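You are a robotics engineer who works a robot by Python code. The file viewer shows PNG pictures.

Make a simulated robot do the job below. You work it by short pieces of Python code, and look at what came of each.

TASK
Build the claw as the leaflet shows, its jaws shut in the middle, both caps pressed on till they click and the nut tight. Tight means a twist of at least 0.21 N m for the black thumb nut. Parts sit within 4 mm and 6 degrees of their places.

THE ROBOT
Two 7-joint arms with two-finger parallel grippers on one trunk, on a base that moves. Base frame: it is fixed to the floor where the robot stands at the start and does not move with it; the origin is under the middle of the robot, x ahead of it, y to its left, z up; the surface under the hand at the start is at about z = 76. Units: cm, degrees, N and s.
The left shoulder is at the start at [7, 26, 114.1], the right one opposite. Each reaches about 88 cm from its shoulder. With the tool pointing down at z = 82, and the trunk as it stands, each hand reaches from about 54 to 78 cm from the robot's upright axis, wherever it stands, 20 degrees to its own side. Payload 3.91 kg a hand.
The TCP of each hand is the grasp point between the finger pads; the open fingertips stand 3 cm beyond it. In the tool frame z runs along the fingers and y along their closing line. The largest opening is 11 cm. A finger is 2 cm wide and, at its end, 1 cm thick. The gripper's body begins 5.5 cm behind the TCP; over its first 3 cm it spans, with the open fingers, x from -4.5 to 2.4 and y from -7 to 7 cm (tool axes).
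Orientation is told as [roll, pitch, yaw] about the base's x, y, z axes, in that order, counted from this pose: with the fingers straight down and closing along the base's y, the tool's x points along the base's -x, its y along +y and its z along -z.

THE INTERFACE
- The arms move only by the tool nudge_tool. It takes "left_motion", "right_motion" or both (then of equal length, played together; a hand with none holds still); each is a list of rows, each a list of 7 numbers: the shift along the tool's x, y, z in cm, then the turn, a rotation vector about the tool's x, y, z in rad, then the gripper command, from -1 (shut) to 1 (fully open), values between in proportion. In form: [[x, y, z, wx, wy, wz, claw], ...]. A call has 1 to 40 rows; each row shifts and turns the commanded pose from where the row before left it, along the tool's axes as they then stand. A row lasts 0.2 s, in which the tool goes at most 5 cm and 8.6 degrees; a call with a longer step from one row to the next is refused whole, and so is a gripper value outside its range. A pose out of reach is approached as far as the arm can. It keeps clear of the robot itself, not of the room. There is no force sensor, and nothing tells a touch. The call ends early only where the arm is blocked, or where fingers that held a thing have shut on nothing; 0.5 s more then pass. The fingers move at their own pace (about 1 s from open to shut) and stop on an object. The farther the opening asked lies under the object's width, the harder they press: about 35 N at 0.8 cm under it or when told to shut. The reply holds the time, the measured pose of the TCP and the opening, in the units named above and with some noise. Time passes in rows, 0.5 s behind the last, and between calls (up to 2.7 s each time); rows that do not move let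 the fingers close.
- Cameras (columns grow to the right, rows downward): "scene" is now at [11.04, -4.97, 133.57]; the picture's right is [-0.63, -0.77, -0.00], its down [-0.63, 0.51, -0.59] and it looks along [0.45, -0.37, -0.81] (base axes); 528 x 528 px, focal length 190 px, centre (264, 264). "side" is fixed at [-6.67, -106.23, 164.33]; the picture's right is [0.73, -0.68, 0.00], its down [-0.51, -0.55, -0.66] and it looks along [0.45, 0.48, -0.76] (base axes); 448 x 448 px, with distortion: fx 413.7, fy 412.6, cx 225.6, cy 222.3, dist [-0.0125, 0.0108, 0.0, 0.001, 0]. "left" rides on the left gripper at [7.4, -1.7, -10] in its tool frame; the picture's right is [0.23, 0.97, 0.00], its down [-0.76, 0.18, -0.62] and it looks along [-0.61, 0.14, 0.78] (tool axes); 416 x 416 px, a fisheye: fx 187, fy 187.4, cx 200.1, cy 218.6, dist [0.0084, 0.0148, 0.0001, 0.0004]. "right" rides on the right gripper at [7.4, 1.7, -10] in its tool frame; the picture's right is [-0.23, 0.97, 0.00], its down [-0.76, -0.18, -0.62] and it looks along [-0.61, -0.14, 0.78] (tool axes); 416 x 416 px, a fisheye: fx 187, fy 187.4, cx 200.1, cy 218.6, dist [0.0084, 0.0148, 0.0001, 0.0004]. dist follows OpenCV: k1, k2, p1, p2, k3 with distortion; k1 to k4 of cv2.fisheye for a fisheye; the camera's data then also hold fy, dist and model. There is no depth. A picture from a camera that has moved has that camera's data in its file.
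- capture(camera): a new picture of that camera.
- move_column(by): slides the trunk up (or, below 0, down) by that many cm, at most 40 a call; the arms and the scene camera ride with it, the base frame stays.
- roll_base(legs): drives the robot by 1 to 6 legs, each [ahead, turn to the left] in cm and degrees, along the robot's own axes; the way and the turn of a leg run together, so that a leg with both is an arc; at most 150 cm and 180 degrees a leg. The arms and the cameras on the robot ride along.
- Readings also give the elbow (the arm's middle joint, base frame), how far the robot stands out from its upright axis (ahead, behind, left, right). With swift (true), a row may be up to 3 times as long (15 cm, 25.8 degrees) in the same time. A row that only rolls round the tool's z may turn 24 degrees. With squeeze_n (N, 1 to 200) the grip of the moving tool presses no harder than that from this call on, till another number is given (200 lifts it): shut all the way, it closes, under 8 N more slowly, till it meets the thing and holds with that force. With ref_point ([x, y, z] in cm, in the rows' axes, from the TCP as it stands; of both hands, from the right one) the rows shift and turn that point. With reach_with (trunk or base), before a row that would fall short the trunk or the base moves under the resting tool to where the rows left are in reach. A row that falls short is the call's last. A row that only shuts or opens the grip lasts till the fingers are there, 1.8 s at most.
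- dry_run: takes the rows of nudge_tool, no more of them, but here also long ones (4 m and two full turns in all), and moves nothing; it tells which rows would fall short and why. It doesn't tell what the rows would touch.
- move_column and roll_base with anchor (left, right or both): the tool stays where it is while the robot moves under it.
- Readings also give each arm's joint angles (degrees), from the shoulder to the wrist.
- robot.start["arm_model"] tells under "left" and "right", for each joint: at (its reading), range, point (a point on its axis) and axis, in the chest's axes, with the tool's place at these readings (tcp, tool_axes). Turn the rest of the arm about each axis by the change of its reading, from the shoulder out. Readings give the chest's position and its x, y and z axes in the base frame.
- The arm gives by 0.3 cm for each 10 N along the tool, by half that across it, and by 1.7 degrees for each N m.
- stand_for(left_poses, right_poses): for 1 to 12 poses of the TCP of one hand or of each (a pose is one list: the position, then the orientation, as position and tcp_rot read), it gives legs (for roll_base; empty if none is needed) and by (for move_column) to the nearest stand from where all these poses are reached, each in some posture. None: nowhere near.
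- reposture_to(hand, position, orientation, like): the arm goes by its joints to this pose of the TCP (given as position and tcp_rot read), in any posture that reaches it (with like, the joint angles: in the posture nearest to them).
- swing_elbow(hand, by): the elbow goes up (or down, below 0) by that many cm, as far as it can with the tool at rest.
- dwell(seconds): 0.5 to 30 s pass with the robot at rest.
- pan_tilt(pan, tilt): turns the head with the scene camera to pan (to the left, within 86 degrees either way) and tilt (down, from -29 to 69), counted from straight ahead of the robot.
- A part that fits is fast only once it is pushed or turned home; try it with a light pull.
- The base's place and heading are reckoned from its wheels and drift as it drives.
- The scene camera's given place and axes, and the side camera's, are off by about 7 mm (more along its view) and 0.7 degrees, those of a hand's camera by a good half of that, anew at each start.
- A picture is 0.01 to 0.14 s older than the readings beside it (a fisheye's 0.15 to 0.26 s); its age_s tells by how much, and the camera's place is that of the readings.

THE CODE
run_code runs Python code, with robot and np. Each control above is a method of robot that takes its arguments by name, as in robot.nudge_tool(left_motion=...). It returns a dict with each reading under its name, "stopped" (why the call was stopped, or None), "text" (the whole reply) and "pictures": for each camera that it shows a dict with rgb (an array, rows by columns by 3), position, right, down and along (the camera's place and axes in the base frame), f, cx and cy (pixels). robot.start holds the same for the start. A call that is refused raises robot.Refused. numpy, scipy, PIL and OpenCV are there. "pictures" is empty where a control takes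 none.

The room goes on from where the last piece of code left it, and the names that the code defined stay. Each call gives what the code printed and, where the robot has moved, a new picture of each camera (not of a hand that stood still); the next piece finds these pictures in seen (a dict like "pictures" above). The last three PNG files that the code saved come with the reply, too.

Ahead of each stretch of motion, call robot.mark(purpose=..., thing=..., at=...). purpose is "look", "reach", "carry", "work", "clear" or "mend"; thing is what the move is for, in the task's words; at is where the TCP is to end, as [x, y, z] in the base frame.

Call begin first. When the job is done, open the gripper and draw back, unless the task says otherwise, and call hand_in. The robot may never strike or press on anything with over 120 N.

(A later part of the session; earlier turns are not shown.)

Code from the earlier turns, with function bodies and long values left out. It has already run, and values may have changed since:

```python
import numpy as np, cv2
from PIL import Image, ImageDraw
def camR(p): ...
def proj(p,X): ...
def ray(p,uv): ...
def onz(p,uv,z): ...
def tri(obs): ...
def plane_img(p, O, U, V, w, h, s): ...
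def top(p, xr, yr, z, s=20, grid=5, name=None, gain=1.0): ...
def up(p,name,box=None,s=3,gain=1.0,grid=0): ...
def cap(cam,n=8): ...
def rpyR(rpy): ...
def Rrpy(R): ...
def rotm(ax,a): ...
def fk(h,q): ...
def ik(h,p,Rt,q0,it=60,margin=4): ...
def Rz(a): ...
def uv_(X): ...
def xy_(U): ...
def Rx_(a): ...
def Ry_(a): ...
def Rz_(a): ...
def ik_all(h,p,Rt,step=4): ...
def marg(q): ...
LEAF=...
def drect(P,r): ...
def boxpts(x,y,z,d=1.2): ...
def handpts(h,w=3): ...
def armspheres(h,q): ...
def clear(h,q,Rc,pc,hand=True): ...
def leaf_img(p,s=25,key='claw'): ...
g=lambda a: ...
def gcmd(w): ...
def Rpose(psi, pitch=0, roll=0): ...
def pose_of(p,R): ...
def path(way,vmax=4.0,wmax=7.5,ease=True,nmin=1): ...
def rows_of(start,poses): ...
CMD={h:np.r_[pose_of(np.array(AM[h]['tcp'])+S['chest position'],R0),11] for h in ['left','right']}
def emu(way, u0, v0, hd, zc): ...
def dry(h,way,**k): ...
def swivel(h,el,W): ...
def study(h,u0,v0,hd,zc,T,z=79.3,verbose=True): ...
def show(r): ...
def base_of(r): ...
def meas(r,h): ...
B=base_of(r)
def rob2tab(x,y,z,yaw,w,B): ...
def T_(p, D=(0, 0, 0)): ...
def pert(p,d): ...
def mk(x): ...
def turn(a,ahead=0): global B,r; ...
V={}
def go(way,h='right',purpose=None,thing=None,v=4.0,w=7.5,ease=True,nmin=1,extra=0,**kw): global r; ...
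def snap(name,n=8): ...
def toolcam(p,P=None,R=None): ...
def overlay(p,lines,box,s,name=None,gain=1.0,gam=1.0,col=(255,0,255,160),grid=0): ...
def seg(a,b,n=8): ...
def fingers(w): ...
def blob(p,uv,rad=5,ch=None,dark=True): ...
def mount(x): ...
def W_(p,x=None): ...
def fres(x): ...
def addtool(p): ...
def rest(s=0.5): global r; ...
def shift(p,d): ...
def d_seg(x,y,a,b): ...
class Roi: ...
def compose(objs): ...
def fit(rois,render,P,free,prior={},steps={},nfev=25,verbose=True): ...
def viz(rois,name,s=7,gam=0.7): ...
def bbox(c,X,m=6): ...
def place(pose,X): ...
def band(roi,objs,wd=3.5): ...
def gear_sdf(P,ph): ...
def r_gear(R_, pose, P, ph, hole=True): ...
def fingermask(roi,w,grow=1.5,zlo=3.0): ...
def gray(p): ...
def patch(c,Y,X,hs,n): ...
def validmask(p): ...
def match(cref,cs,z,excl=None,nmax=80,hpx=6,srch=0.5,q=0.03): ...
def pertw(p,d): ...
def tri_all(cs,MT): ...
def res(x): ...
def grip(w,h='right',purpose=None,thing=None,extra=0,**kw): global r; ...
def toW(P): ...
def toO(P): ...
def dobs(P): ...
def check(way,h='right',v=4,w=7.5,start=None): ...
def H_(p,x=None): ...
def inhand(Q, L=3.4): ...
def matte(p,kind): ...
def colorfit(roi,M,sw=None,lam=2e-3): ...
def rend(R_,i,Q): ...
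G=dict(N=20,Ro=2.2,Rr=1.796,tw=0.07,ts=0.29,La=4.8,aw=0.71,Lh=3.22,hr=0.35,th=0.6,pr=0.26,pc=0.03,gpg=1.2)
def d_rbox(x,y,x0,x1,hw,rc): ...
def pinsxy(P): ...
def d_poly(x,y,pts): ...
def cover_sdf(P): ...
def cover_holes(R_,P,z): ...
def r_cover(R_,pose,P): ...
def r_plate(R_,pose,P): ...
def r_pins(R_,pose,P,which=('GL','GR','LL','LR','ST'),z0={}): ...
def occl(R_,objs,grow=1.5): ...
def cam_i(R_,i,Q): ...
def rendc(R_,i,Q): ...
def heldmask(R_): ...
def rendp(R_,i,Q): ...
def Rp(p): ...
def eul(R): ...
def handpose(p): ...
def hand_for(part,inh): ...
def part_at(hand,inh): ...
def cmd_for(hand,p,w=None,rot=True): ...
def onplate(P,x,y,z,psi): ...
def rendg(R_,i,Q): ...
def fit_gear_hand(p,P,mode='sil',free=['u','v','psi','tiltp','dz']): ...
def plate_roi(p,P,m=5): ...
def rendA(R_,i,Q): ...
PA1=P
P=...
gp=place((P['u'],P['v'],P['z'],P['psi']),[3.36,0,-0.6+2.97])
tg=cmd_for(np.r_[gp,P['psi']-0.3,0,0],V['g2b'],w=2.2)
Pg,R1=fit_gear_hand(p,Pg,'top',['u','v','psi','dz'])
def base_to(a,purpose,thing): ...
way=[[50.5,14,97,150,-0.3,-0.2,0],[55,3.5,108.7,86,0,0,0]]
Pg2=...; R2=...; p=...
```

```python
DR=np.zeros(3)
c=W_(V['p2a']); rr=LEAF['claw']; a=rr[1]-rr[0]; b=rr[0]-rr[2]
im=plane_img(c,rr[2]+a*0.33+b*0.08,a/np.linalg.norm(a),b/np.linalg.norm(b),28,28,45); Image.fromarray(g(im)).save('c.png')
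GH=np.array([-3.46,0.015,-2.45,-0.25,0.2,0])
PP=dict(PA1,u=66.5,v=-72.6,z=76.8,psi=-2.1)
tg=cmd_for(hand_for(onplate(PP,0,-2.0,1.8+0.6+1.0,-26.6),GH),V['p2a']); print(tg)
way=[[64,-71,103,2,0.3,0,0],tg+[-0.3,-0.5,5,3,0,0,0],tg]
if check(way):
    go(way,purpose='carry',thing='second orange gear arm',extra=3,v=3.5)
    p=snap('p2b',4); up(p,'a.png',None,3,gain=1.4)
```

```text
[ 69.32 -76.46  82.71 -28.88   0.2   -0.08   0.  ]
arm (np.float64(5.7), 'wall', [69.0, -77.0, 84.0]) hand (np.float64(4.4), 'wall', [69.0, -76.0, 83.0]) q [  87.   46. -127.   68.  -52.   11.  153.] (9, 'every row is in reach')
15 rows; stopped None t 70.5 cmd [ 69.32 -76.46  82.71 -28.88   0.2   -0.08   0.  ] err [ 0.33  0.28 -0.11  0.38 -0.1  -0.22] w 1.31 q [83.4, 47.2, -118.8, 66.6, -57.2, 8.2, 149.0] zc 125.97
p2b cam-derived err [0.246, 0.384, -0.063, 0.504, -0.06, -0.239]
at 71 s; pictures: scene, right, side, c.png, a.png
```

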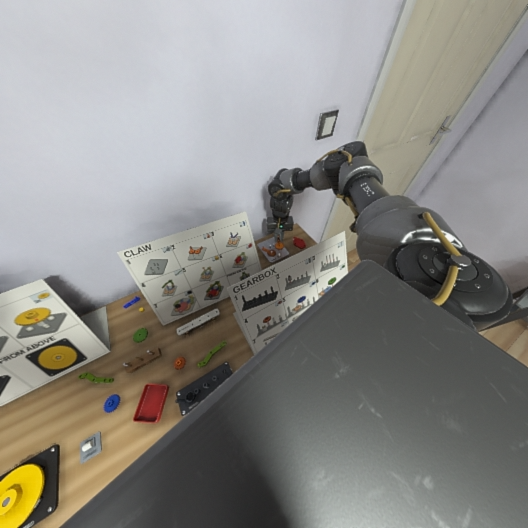

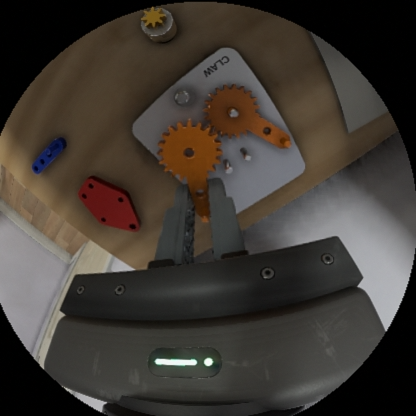

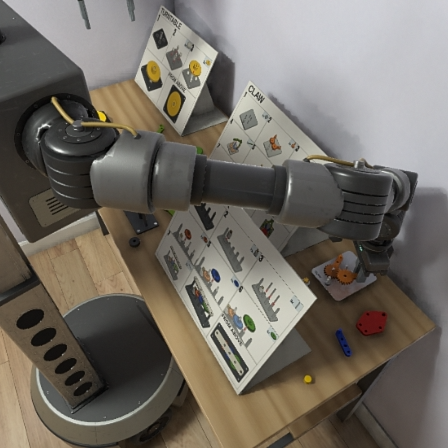

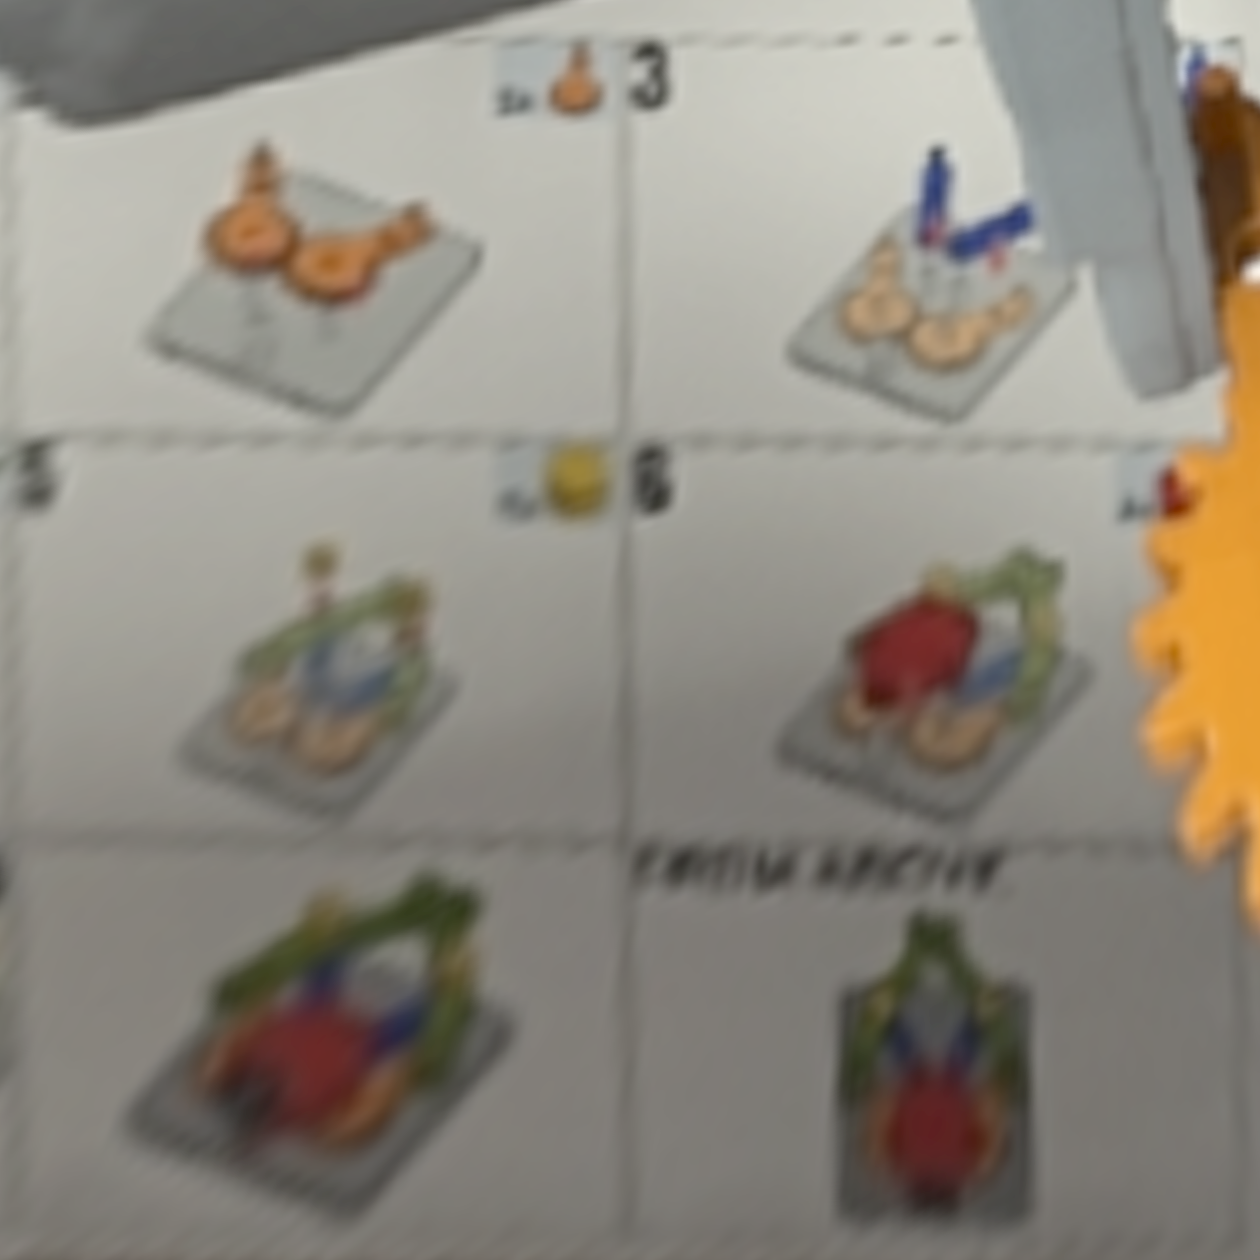

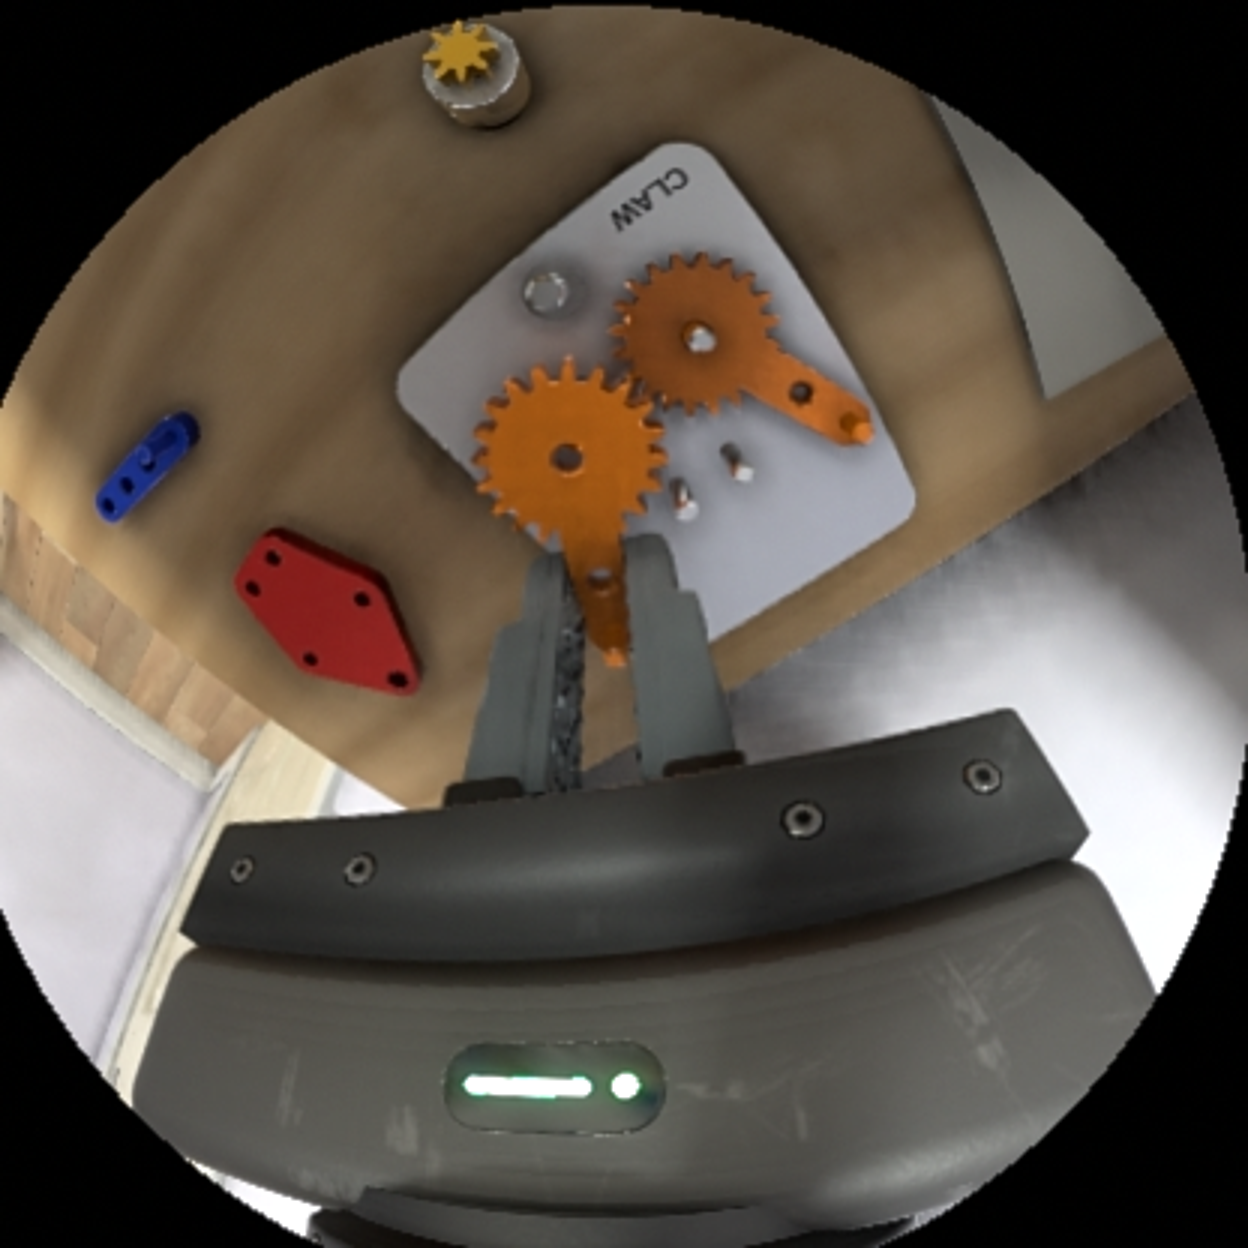

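```python
p=V['p2b']
Pg2,R2=fit_gear_hand(p,Pg2,'sil'); print(inhand(Pg2))
Pg3,R2=fit_gear_hand(p,Pg2,'top',['u','v','psi','dz']); print(inhand(Pg3))
GH=(inhand(Pg2)+inhand(Pg3))/2
P=dict(PP)
for it in range(2):
    R_=plate_roi(p,P); R_.w=band(R_,rendA(R_,0,P),4)*heldmask(R_)*(R_.uv[...,1]<250)
    P=fit([R_],rendA,P,['u','v','z','psi','gLx','gLy','psiL'])
viz([R_,R2],'a.png',6); PA2=P
print('gear',part_at(handpose(p),GH),'pin',onplate(P,0,-2,P['pinh'],-P['psiL']))
```

```text
cost 468 u=-3.338(0.018) v=-0.053(0.014) psi=-0.108(0.174) tiltp=2.076(0.872) dz=-0.086(0.056)
[-3.35 -0.05 -2.71 -0.11  2.08  0.  ]
cost 684 u=-3.395(0.019) v=-0.032(0.018) psi=-0.206(0.204) dz=-0.021(0.054)
[-3.4  -0.02 -2.64 -0.21  2.08  0.  ]
cost 1389 u=66.601(0.005) v=-72.497(0.005) z=76.770(0.011) psi=-2.106(0.076) gLx=0.047(0.012) gLy=0.046(0.011) psiL=26.758(0.210)
cost 1415 u=66.601(0.005) v=-72.498(0.005) z=76.770(0.011) psi=-2.108(0.076) gLx=0.048(0.012) gLy=0.046(0.010) psiL=26.759(0.207)
gear [ 66.58 -74.51  79.96 -28.52   2.22  -0.32] pin [ 66.53 -74.5   78.58 -28.87   0.     0.  ]
at 71 s; pictures: a.png
```

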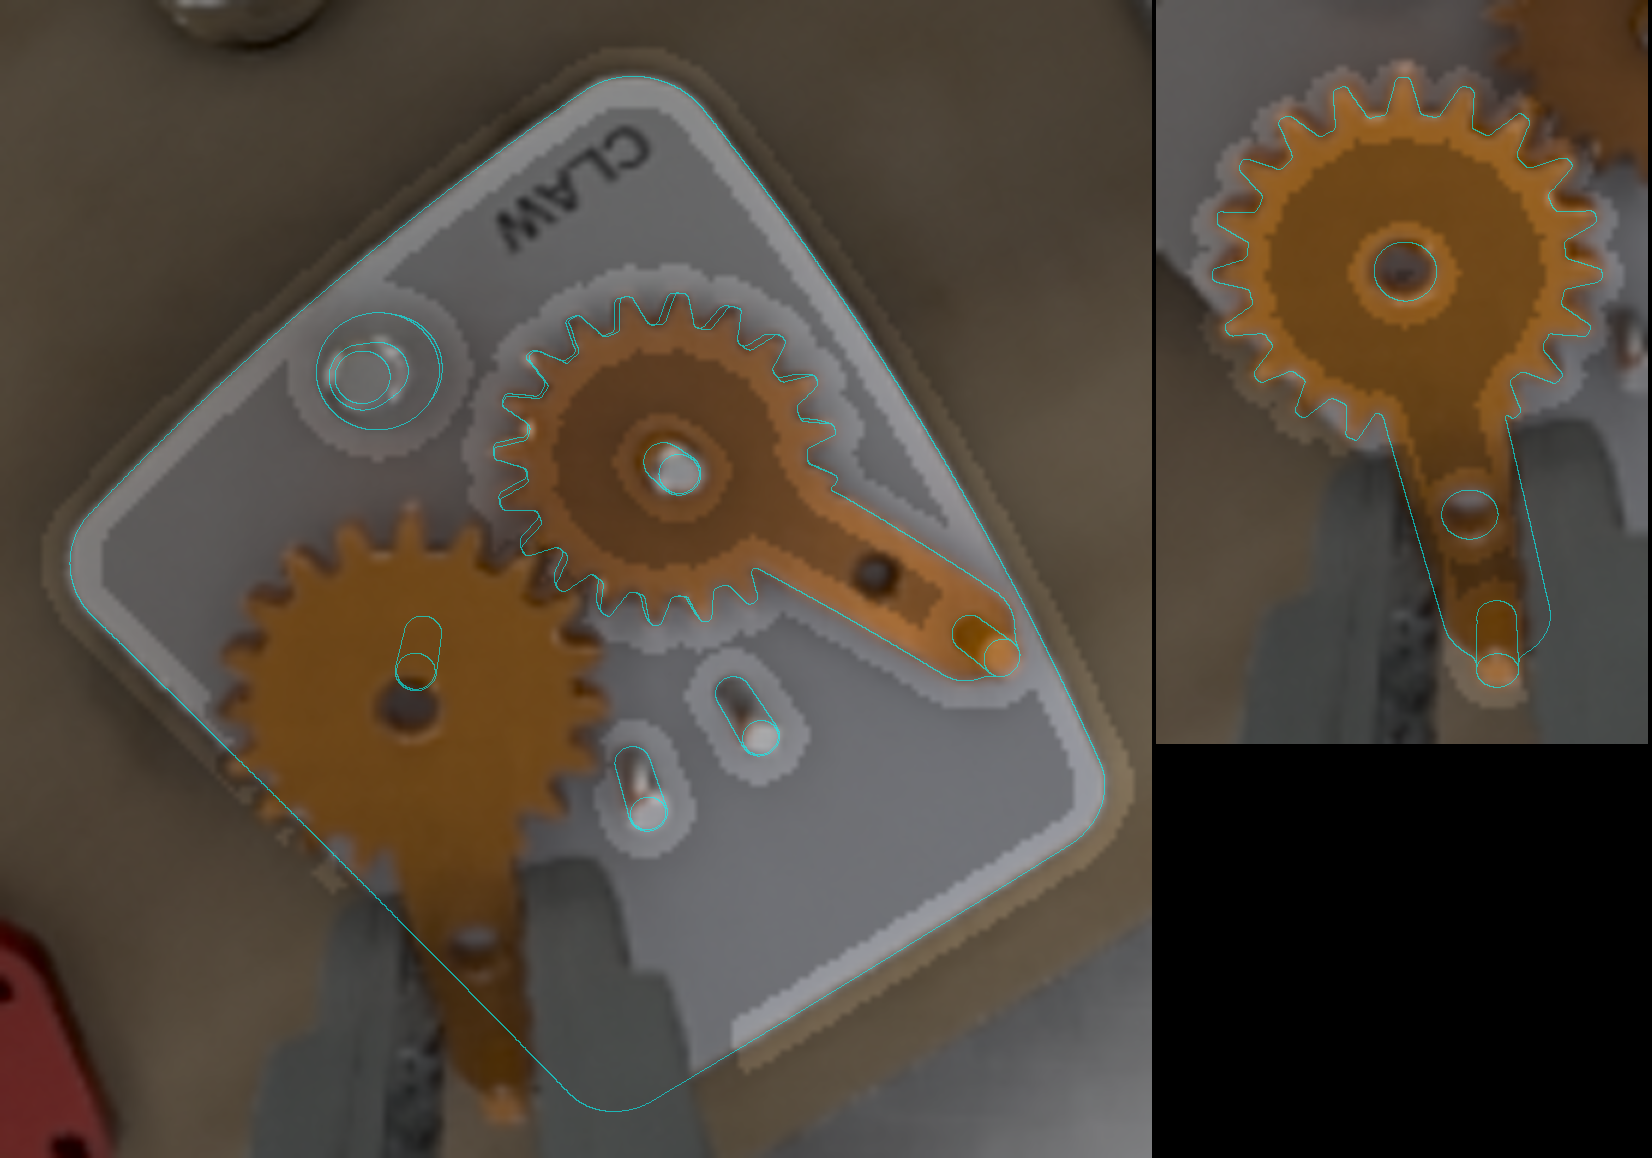

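```python
GAM=[2.2]
def colorfit(roi,M,sw=None,lam=2e-3):
    K=M.shape[-1]; h,w=M.shape[:2]; sw=sw or getattr(roi,'sw',2.0); gm=GAM[0]
    I=roi.I.copy(); ys=getattr(roi,'ys',None)
    if ys is None: ys=roi.ys=max(I[...,0].mean(),1)
    I[...,0]=ys*(np.maximum(I[...,0],0)/ys)**gm
    Mw=M*roi.w[...,None]
    g=np.linalg.solve(np.einsum('hwi,hwj->ij',Mw,M)+1e-3*np.eye(K),np.einsum('hwi,hwc->ic',Mw,I))
    m=roi.w>0.01
    def bl(a):
        f=a.reshape(h,w,-1)
        return np.concatenate([cv2.GaussianBlur(np.ascontiguousarray(f[...,i:i+100]),(0,0),sw).reshape(h,w,-1)[m] for i in range(0,f.shape[-1],100)],-1).reshape((-1,)+a.shape[2:])
    C=np.linalg.solve(bl(Mw[...,:,None]*M[...,None,:])+lam*np.eye(K),bl(Mw[...,:,None]*I[...,None,:])+lam*g)
    J=roi.I.copy(); e=np.einsum('nk,nkc->nc',M[m],C); y=e[:,0]/ys; e[:,0]=ys*(0.5*(y+np.sqrt(y*y+1e-3)))**(1/gm); e-=roi.I[m]
    c=getattr(roi,'rob',12.0); J[m]+=e/(1+(e*e).sum(-1,keepdims=True)/c**2)**0.25
    return J
for gm in [1.0,1.6,2.2]:
    GAM[0]=gm; print(gm)
    for k in ['g2d','g2e','p2a','p2b']:
        Q,_=fit_gear_hand(V[k],dict(Pg2,tiltp=0,dz=0,u=-3.44,v=0),'sil',['u','v','psi','dz'])
```

```text
1.0
cost 667 u=-3.430(0.016) v=-0.011(0.013) psi=-0.078(0.153) dz=-0.055(0.045)
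cost 1503 u=-3.414(0.009) v=-0.012(0.008) psi=-0.359(0.085) dz=-0.067(0.026)
cost 1014 u=-3.446(0.008) v=-0.001(0.007) psi=-0.146(0.079) dz=-0.005(0.023)
cost 469 u=-3.359(0.017) v=-0.052(0.014) psi=-0.253(0.159) dz=-0.141(0.050)
1.6
cost 686 u=-3.437(0.016) v=-0.010(0.013) psi=-0.104(0.154) dz=-0.036(0.045)
cost 1559 u=-3.414(0.009) v=-0.018(0.008) psi=-0.447(0.086) dz=-0.061(0.026)
cost 1044 u=-3.444(0.008) v=-0.004(0.007) psi=-0.174(0.078) dz=-0.009(0.023)
cost 478 u=-3.358(0.017) v=-0.053(0.014) psi=-0.250(0.159) dz=-0.145(0.050)
2.2
cost 716 u=-3.442(0.016) v=-0.007(0.013) psi=-0.114(0.153) dz=-0.021(0.044)
cost 1642 u=-3.416(0.009) v=-0.020(0.008) psi=-0.478(0.088) dz=-0.054(0.026)
cost 1096 u=-3.441(0.008) v=-0.008(0.007) psi=-0.207(0.077) dz=-0.017(0.023)
cost 490 u=-3.357(0.017) v=-0.052(0.014) psi=-0.242(0.160) dz=-0.147(0.051)
at 71 s; pictures: none, as the robot has not moved
```

```python
GAM[0]=1.0
GH=np.array([-3.42,-0.005,-2.55,-0.25,0.5,0])
def aim(part,inh,p,keep_tilt=True):
    h=handpose(p)
    if keep_tilt:
        cur=part_at(h,inh); h2=h.copy(); h2[3]+=(part[3]-cur[3]+180)%360-180; h2[:3]=np.array(part[:3])-Rp(h2)@inh[:3]
    else: h2=hand_for(part,inh)
    return cmd_for(h2,p)
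t1=aim(onplate(PA2,0.01,-2.01,1.8+0.6+0.2,-27.7),GH,V['p2b']); print(t1-CMD['right'])
go([t1,t1+[0,0,-0.85,0,0,0,0]],purpose='carry',thing='second orange gear arm',extra=2,v=0.5)
p=snap('p2c',4); up(p,'a.png',(140,70,310,230),7,gain=1.5)
Q,_=fit_gear_hand(p,dict(Pg2,tiltp=0,dz=0,u=-3.44,v=0),'sil')
```

```text
[-0.05 -0.1  -0.72 -1.19  0.    0.    0.  ]
7 rows; stopped None t 72.2 cmd [ 69.27 -76.56  81.14 -30.06   0.2   -0.08   0.  ] err [ 0.15  0.31 -0.2   0.46  0.   -0.22] w 1.31 q [81.1, 46.4, -118.3, 64.5, -55.8, 8.1, 149.4] zc 125.96
p2c cam-derived err [0.243, 0.451, -0.153, 0.456, -0.055, -0.235]
cost 409 u=-3.341(0.022) v=-0.047(0.017) psi=0.126(0.187) tiltp=0.522(0.944) dz=-0.040(0.070)
at 72 s; pictures: scene, right, side, a.png
```

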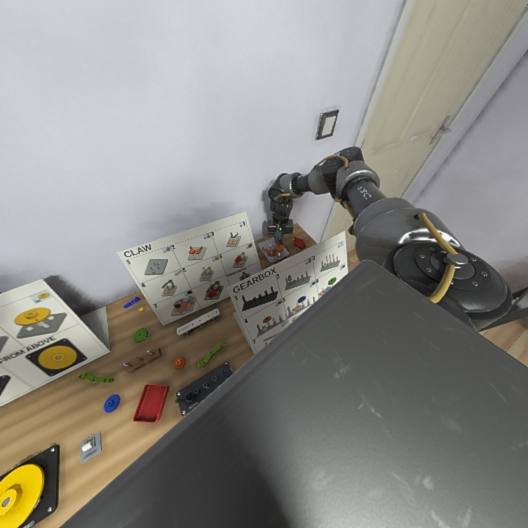

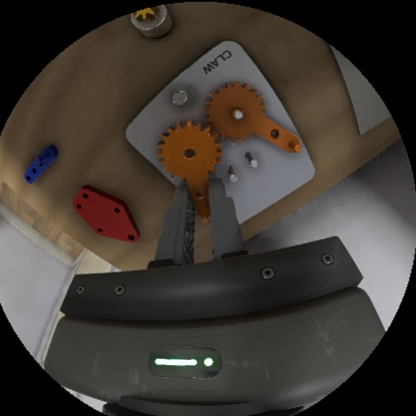

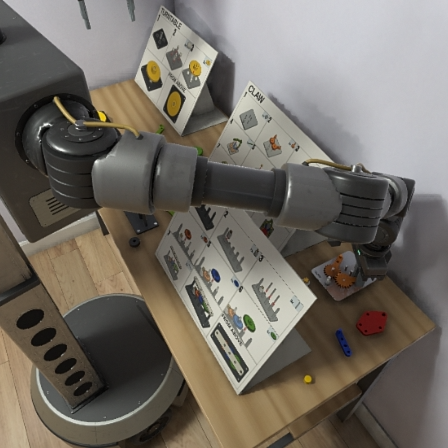

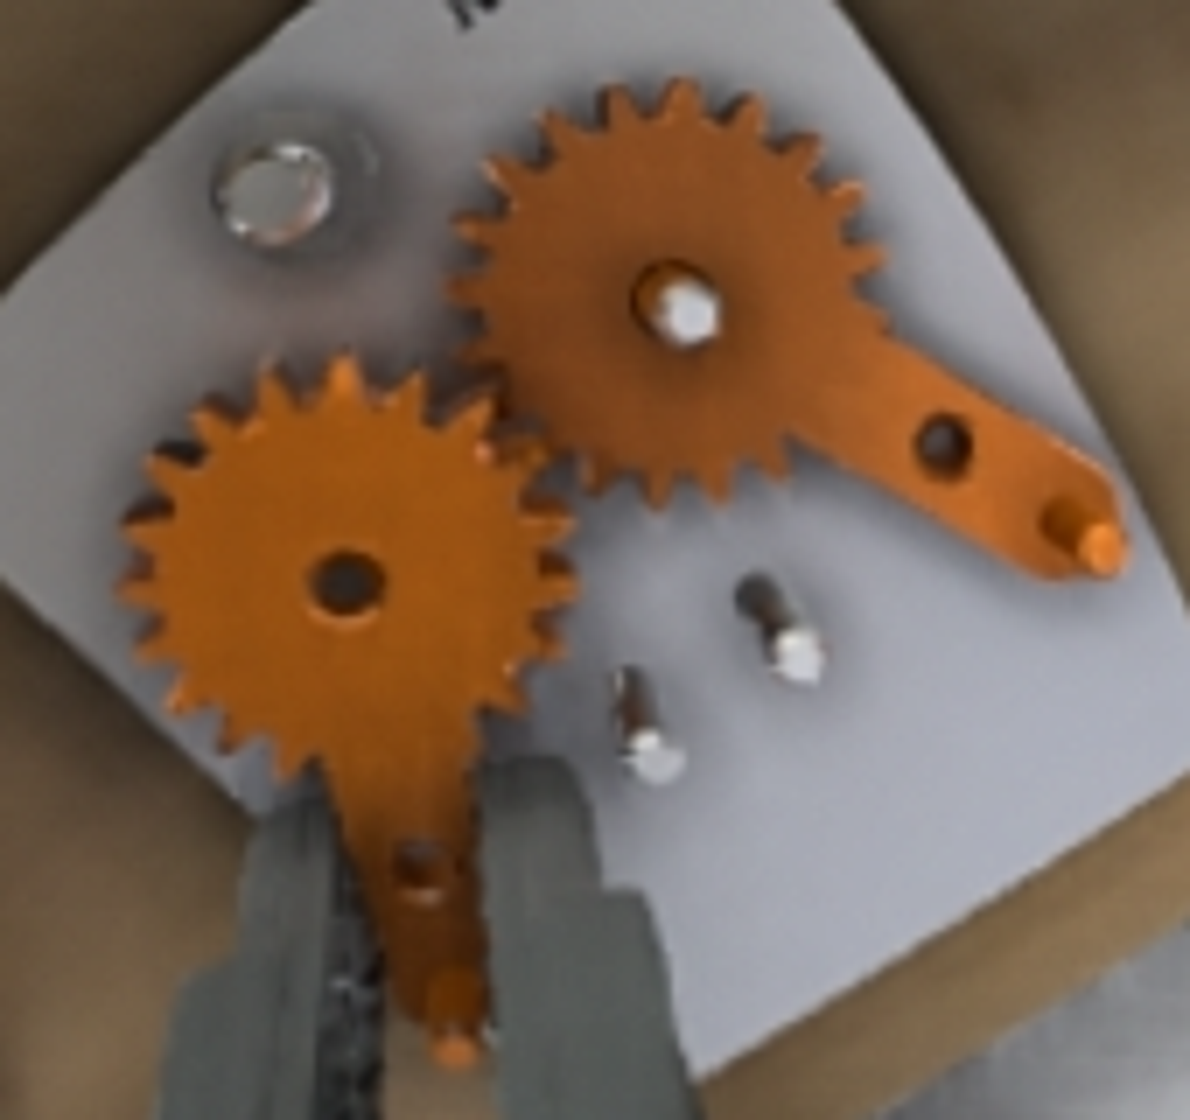

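```python
go([CMD['right']+[0,0,-1.12,0,0,0,0]],purpose='carry',thing='second orange gear arm',extra=2,v=0.5)
p=snap('p2d',4); up(p,'a.png',(140,70,320,230),7,gain=1.5)
def rendB(R_,i,Q):
    R_.setcam(W_(R_.p)); ps=(Q['u'],Q['v'],Q['z'],Q['psi']); o=r_plate(R_,ps,Q)
    g1=r_gear(R_,onplate(Q,Q['gLx'],2+Q['gLy'],Q['gLz'],Q['psiL']),G,4.5,False)
    g2=r_gear(R_,onplate(Q,Q['gRx'],-2+Q['gRy'],Q['gRz'],Q['psiR']),G,4.5,False)
    mx=lambda a,b:[np.maximum(x,y) for x,y in zip(a,b)]
    return o+[mx(g1[0],g2[0]),mx(g1[1],g2[1])]+r_pins(R_,ps,Q,z0={'GL':0.6,'GR':0.6})
P=dict(PA2,gRx=0,gRy=0,gRz=0.63,psiR=-27.7)
R_=plate_roi(p,P); R_.w=band(R_,rendB(R_,0,P),4)*fingermask(R_,1.3,2)*(R_.uv[...,1]<250)
P=fit([R_],rendB,P,['u','v','z','psi']); P=fit([R_],rendB,P,['u','v','z','psi','gLx','gLy','gLz','psiL','gRx','gRy','gRz','psiR']); viz([R_],'b.png',6); PB1=P
```

```text
6 rows; stopped None t 73.5 cmd [ 69.27 -76.56  80.02 -30.06   0.2   -0.08   0.  ] err [ 0.19  0.36 -0.02  0.46 -0.1  -0.22] w 1.31 q [79.6, 45.6, -118.2, 62.7, -54.9, 8.5, 148.8] zc 125.97
p2d cam-derived err [0.143, 0.469, 0.056, 0.458, -0.066, -0.262]
cost 2511 u=66.448(0.003) v=-72.355(0.003) z=76.833(0.007) psi=-2.411(0.053)
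cost 2147 u=66.445(0.004) v=-72.353(0.004) z=76.830(0.007) psi=-2.444(0.064) gLx=0.057(0.014) gLy=0.050(0.009) gLz=0.557(0.039) psiL=26.762(0.163) gRx=0.060(0.013) gRy=-0.057(0.015) gRz=0.867(0.045) psiR=-27.276(0.202)
at 74 s; pictures: scene, right, side, a.png, b.png
```

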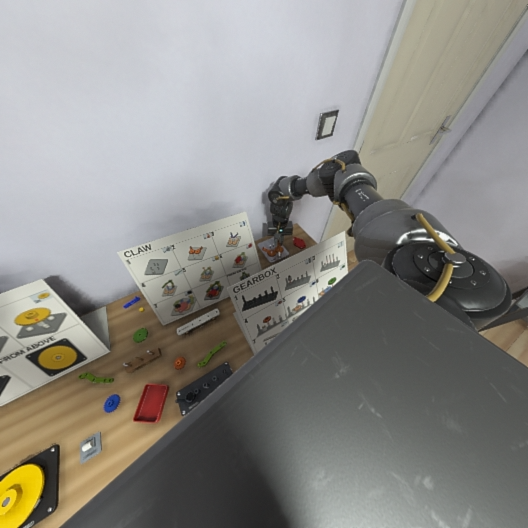

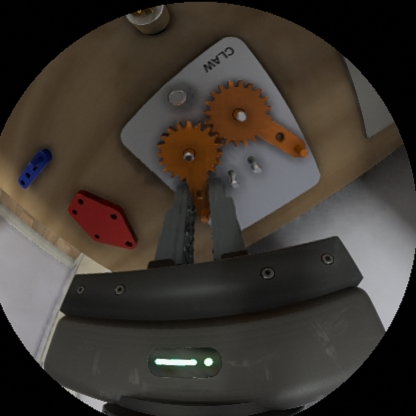

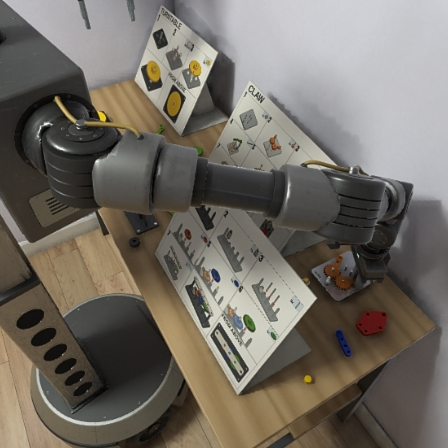

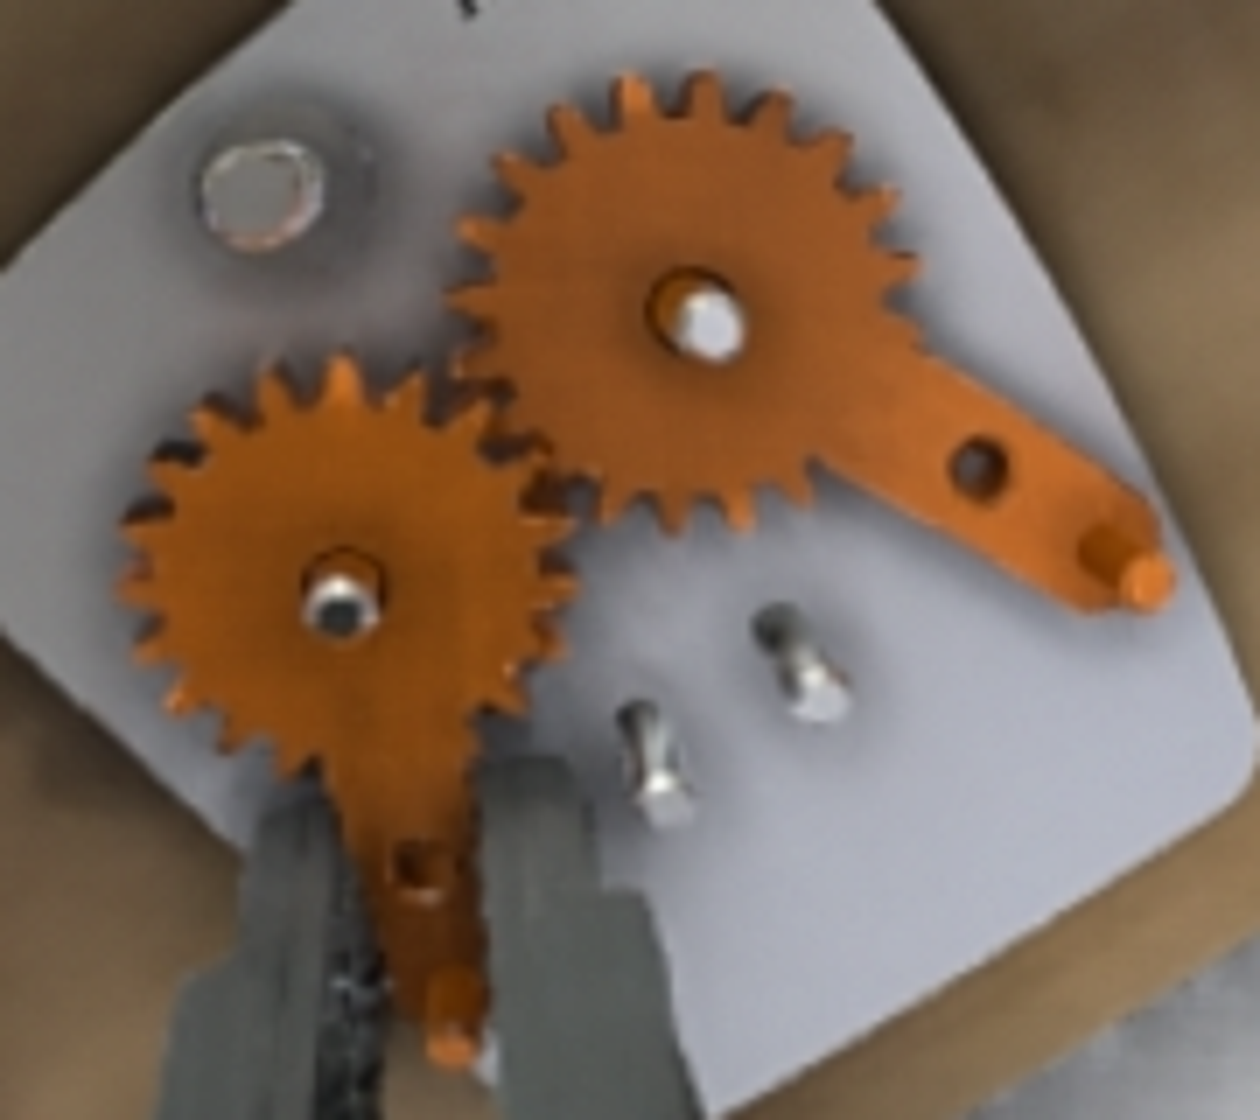

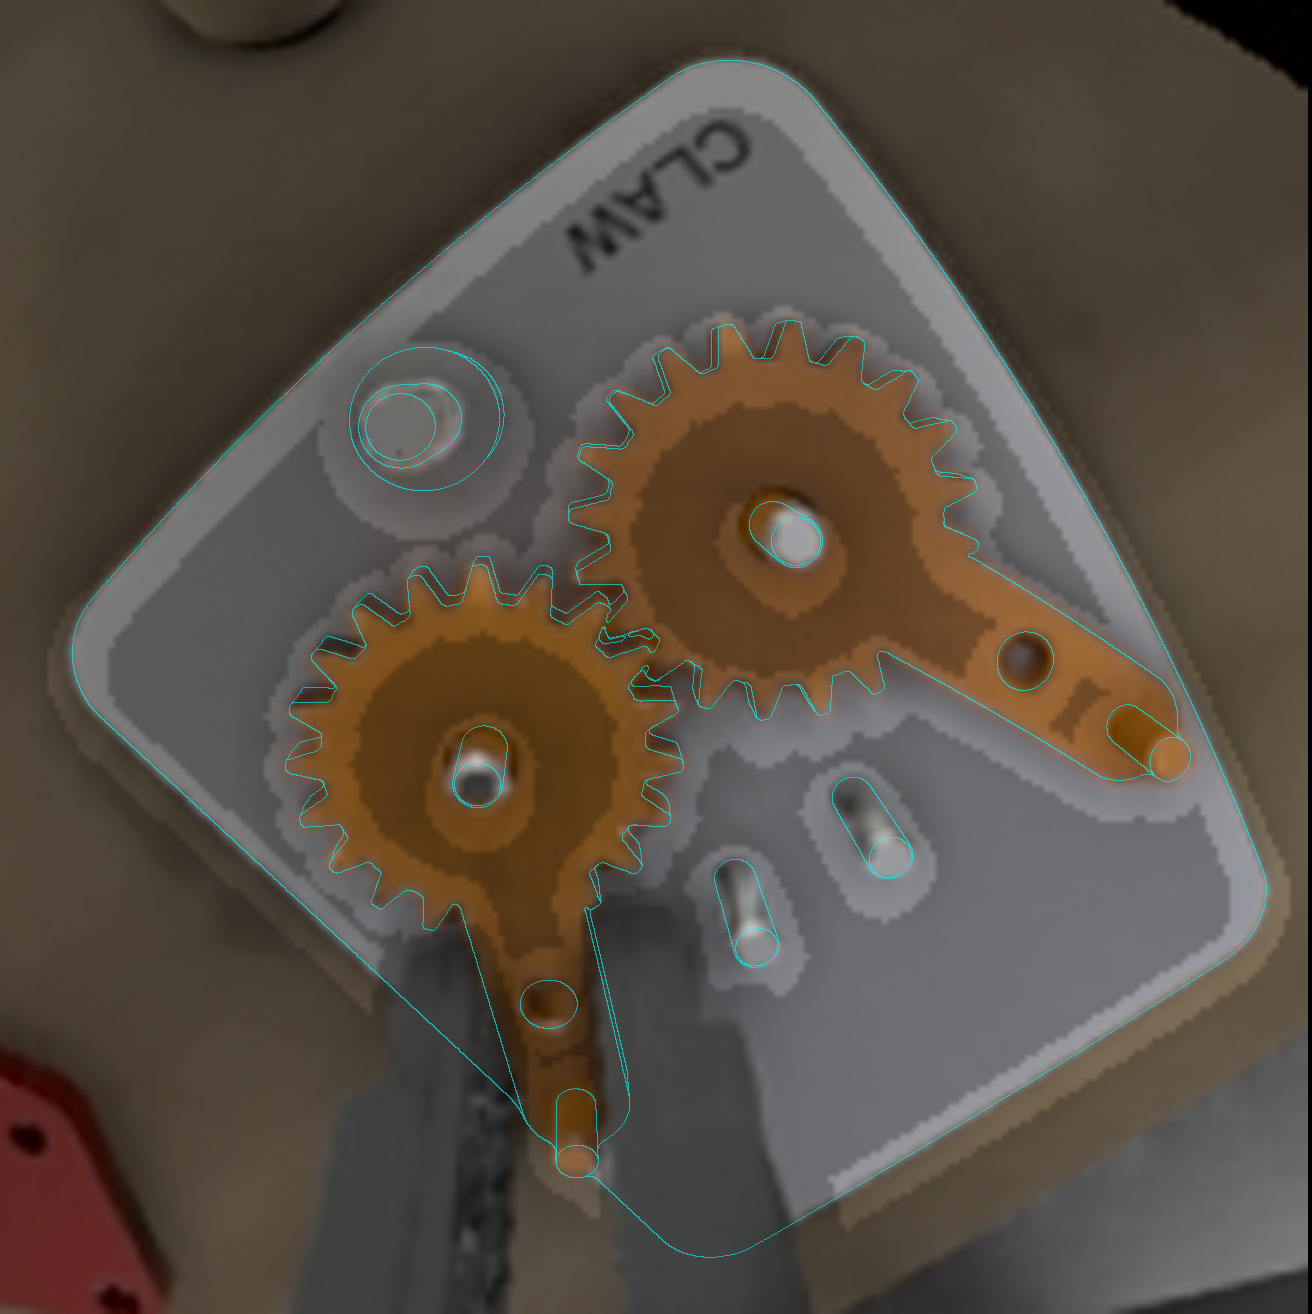

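```python
ims=[np.array(top(W_(V[k]),(66,92),(-200,-100),0,12,5,None,gain=1.1)) for k in ['p1b','p2b','p2d','p2a']]
Image.fromarray(np.vstack(ims)).save('a.png')
up(V['p2b'],'b.png',(0,180,160,340),7,grid=10)
up(V['p1b'],'c.png',(0,90,120,230),8,grid=10)
```

```text
at 74 s; pictures: a.png, b.png, c.png
```

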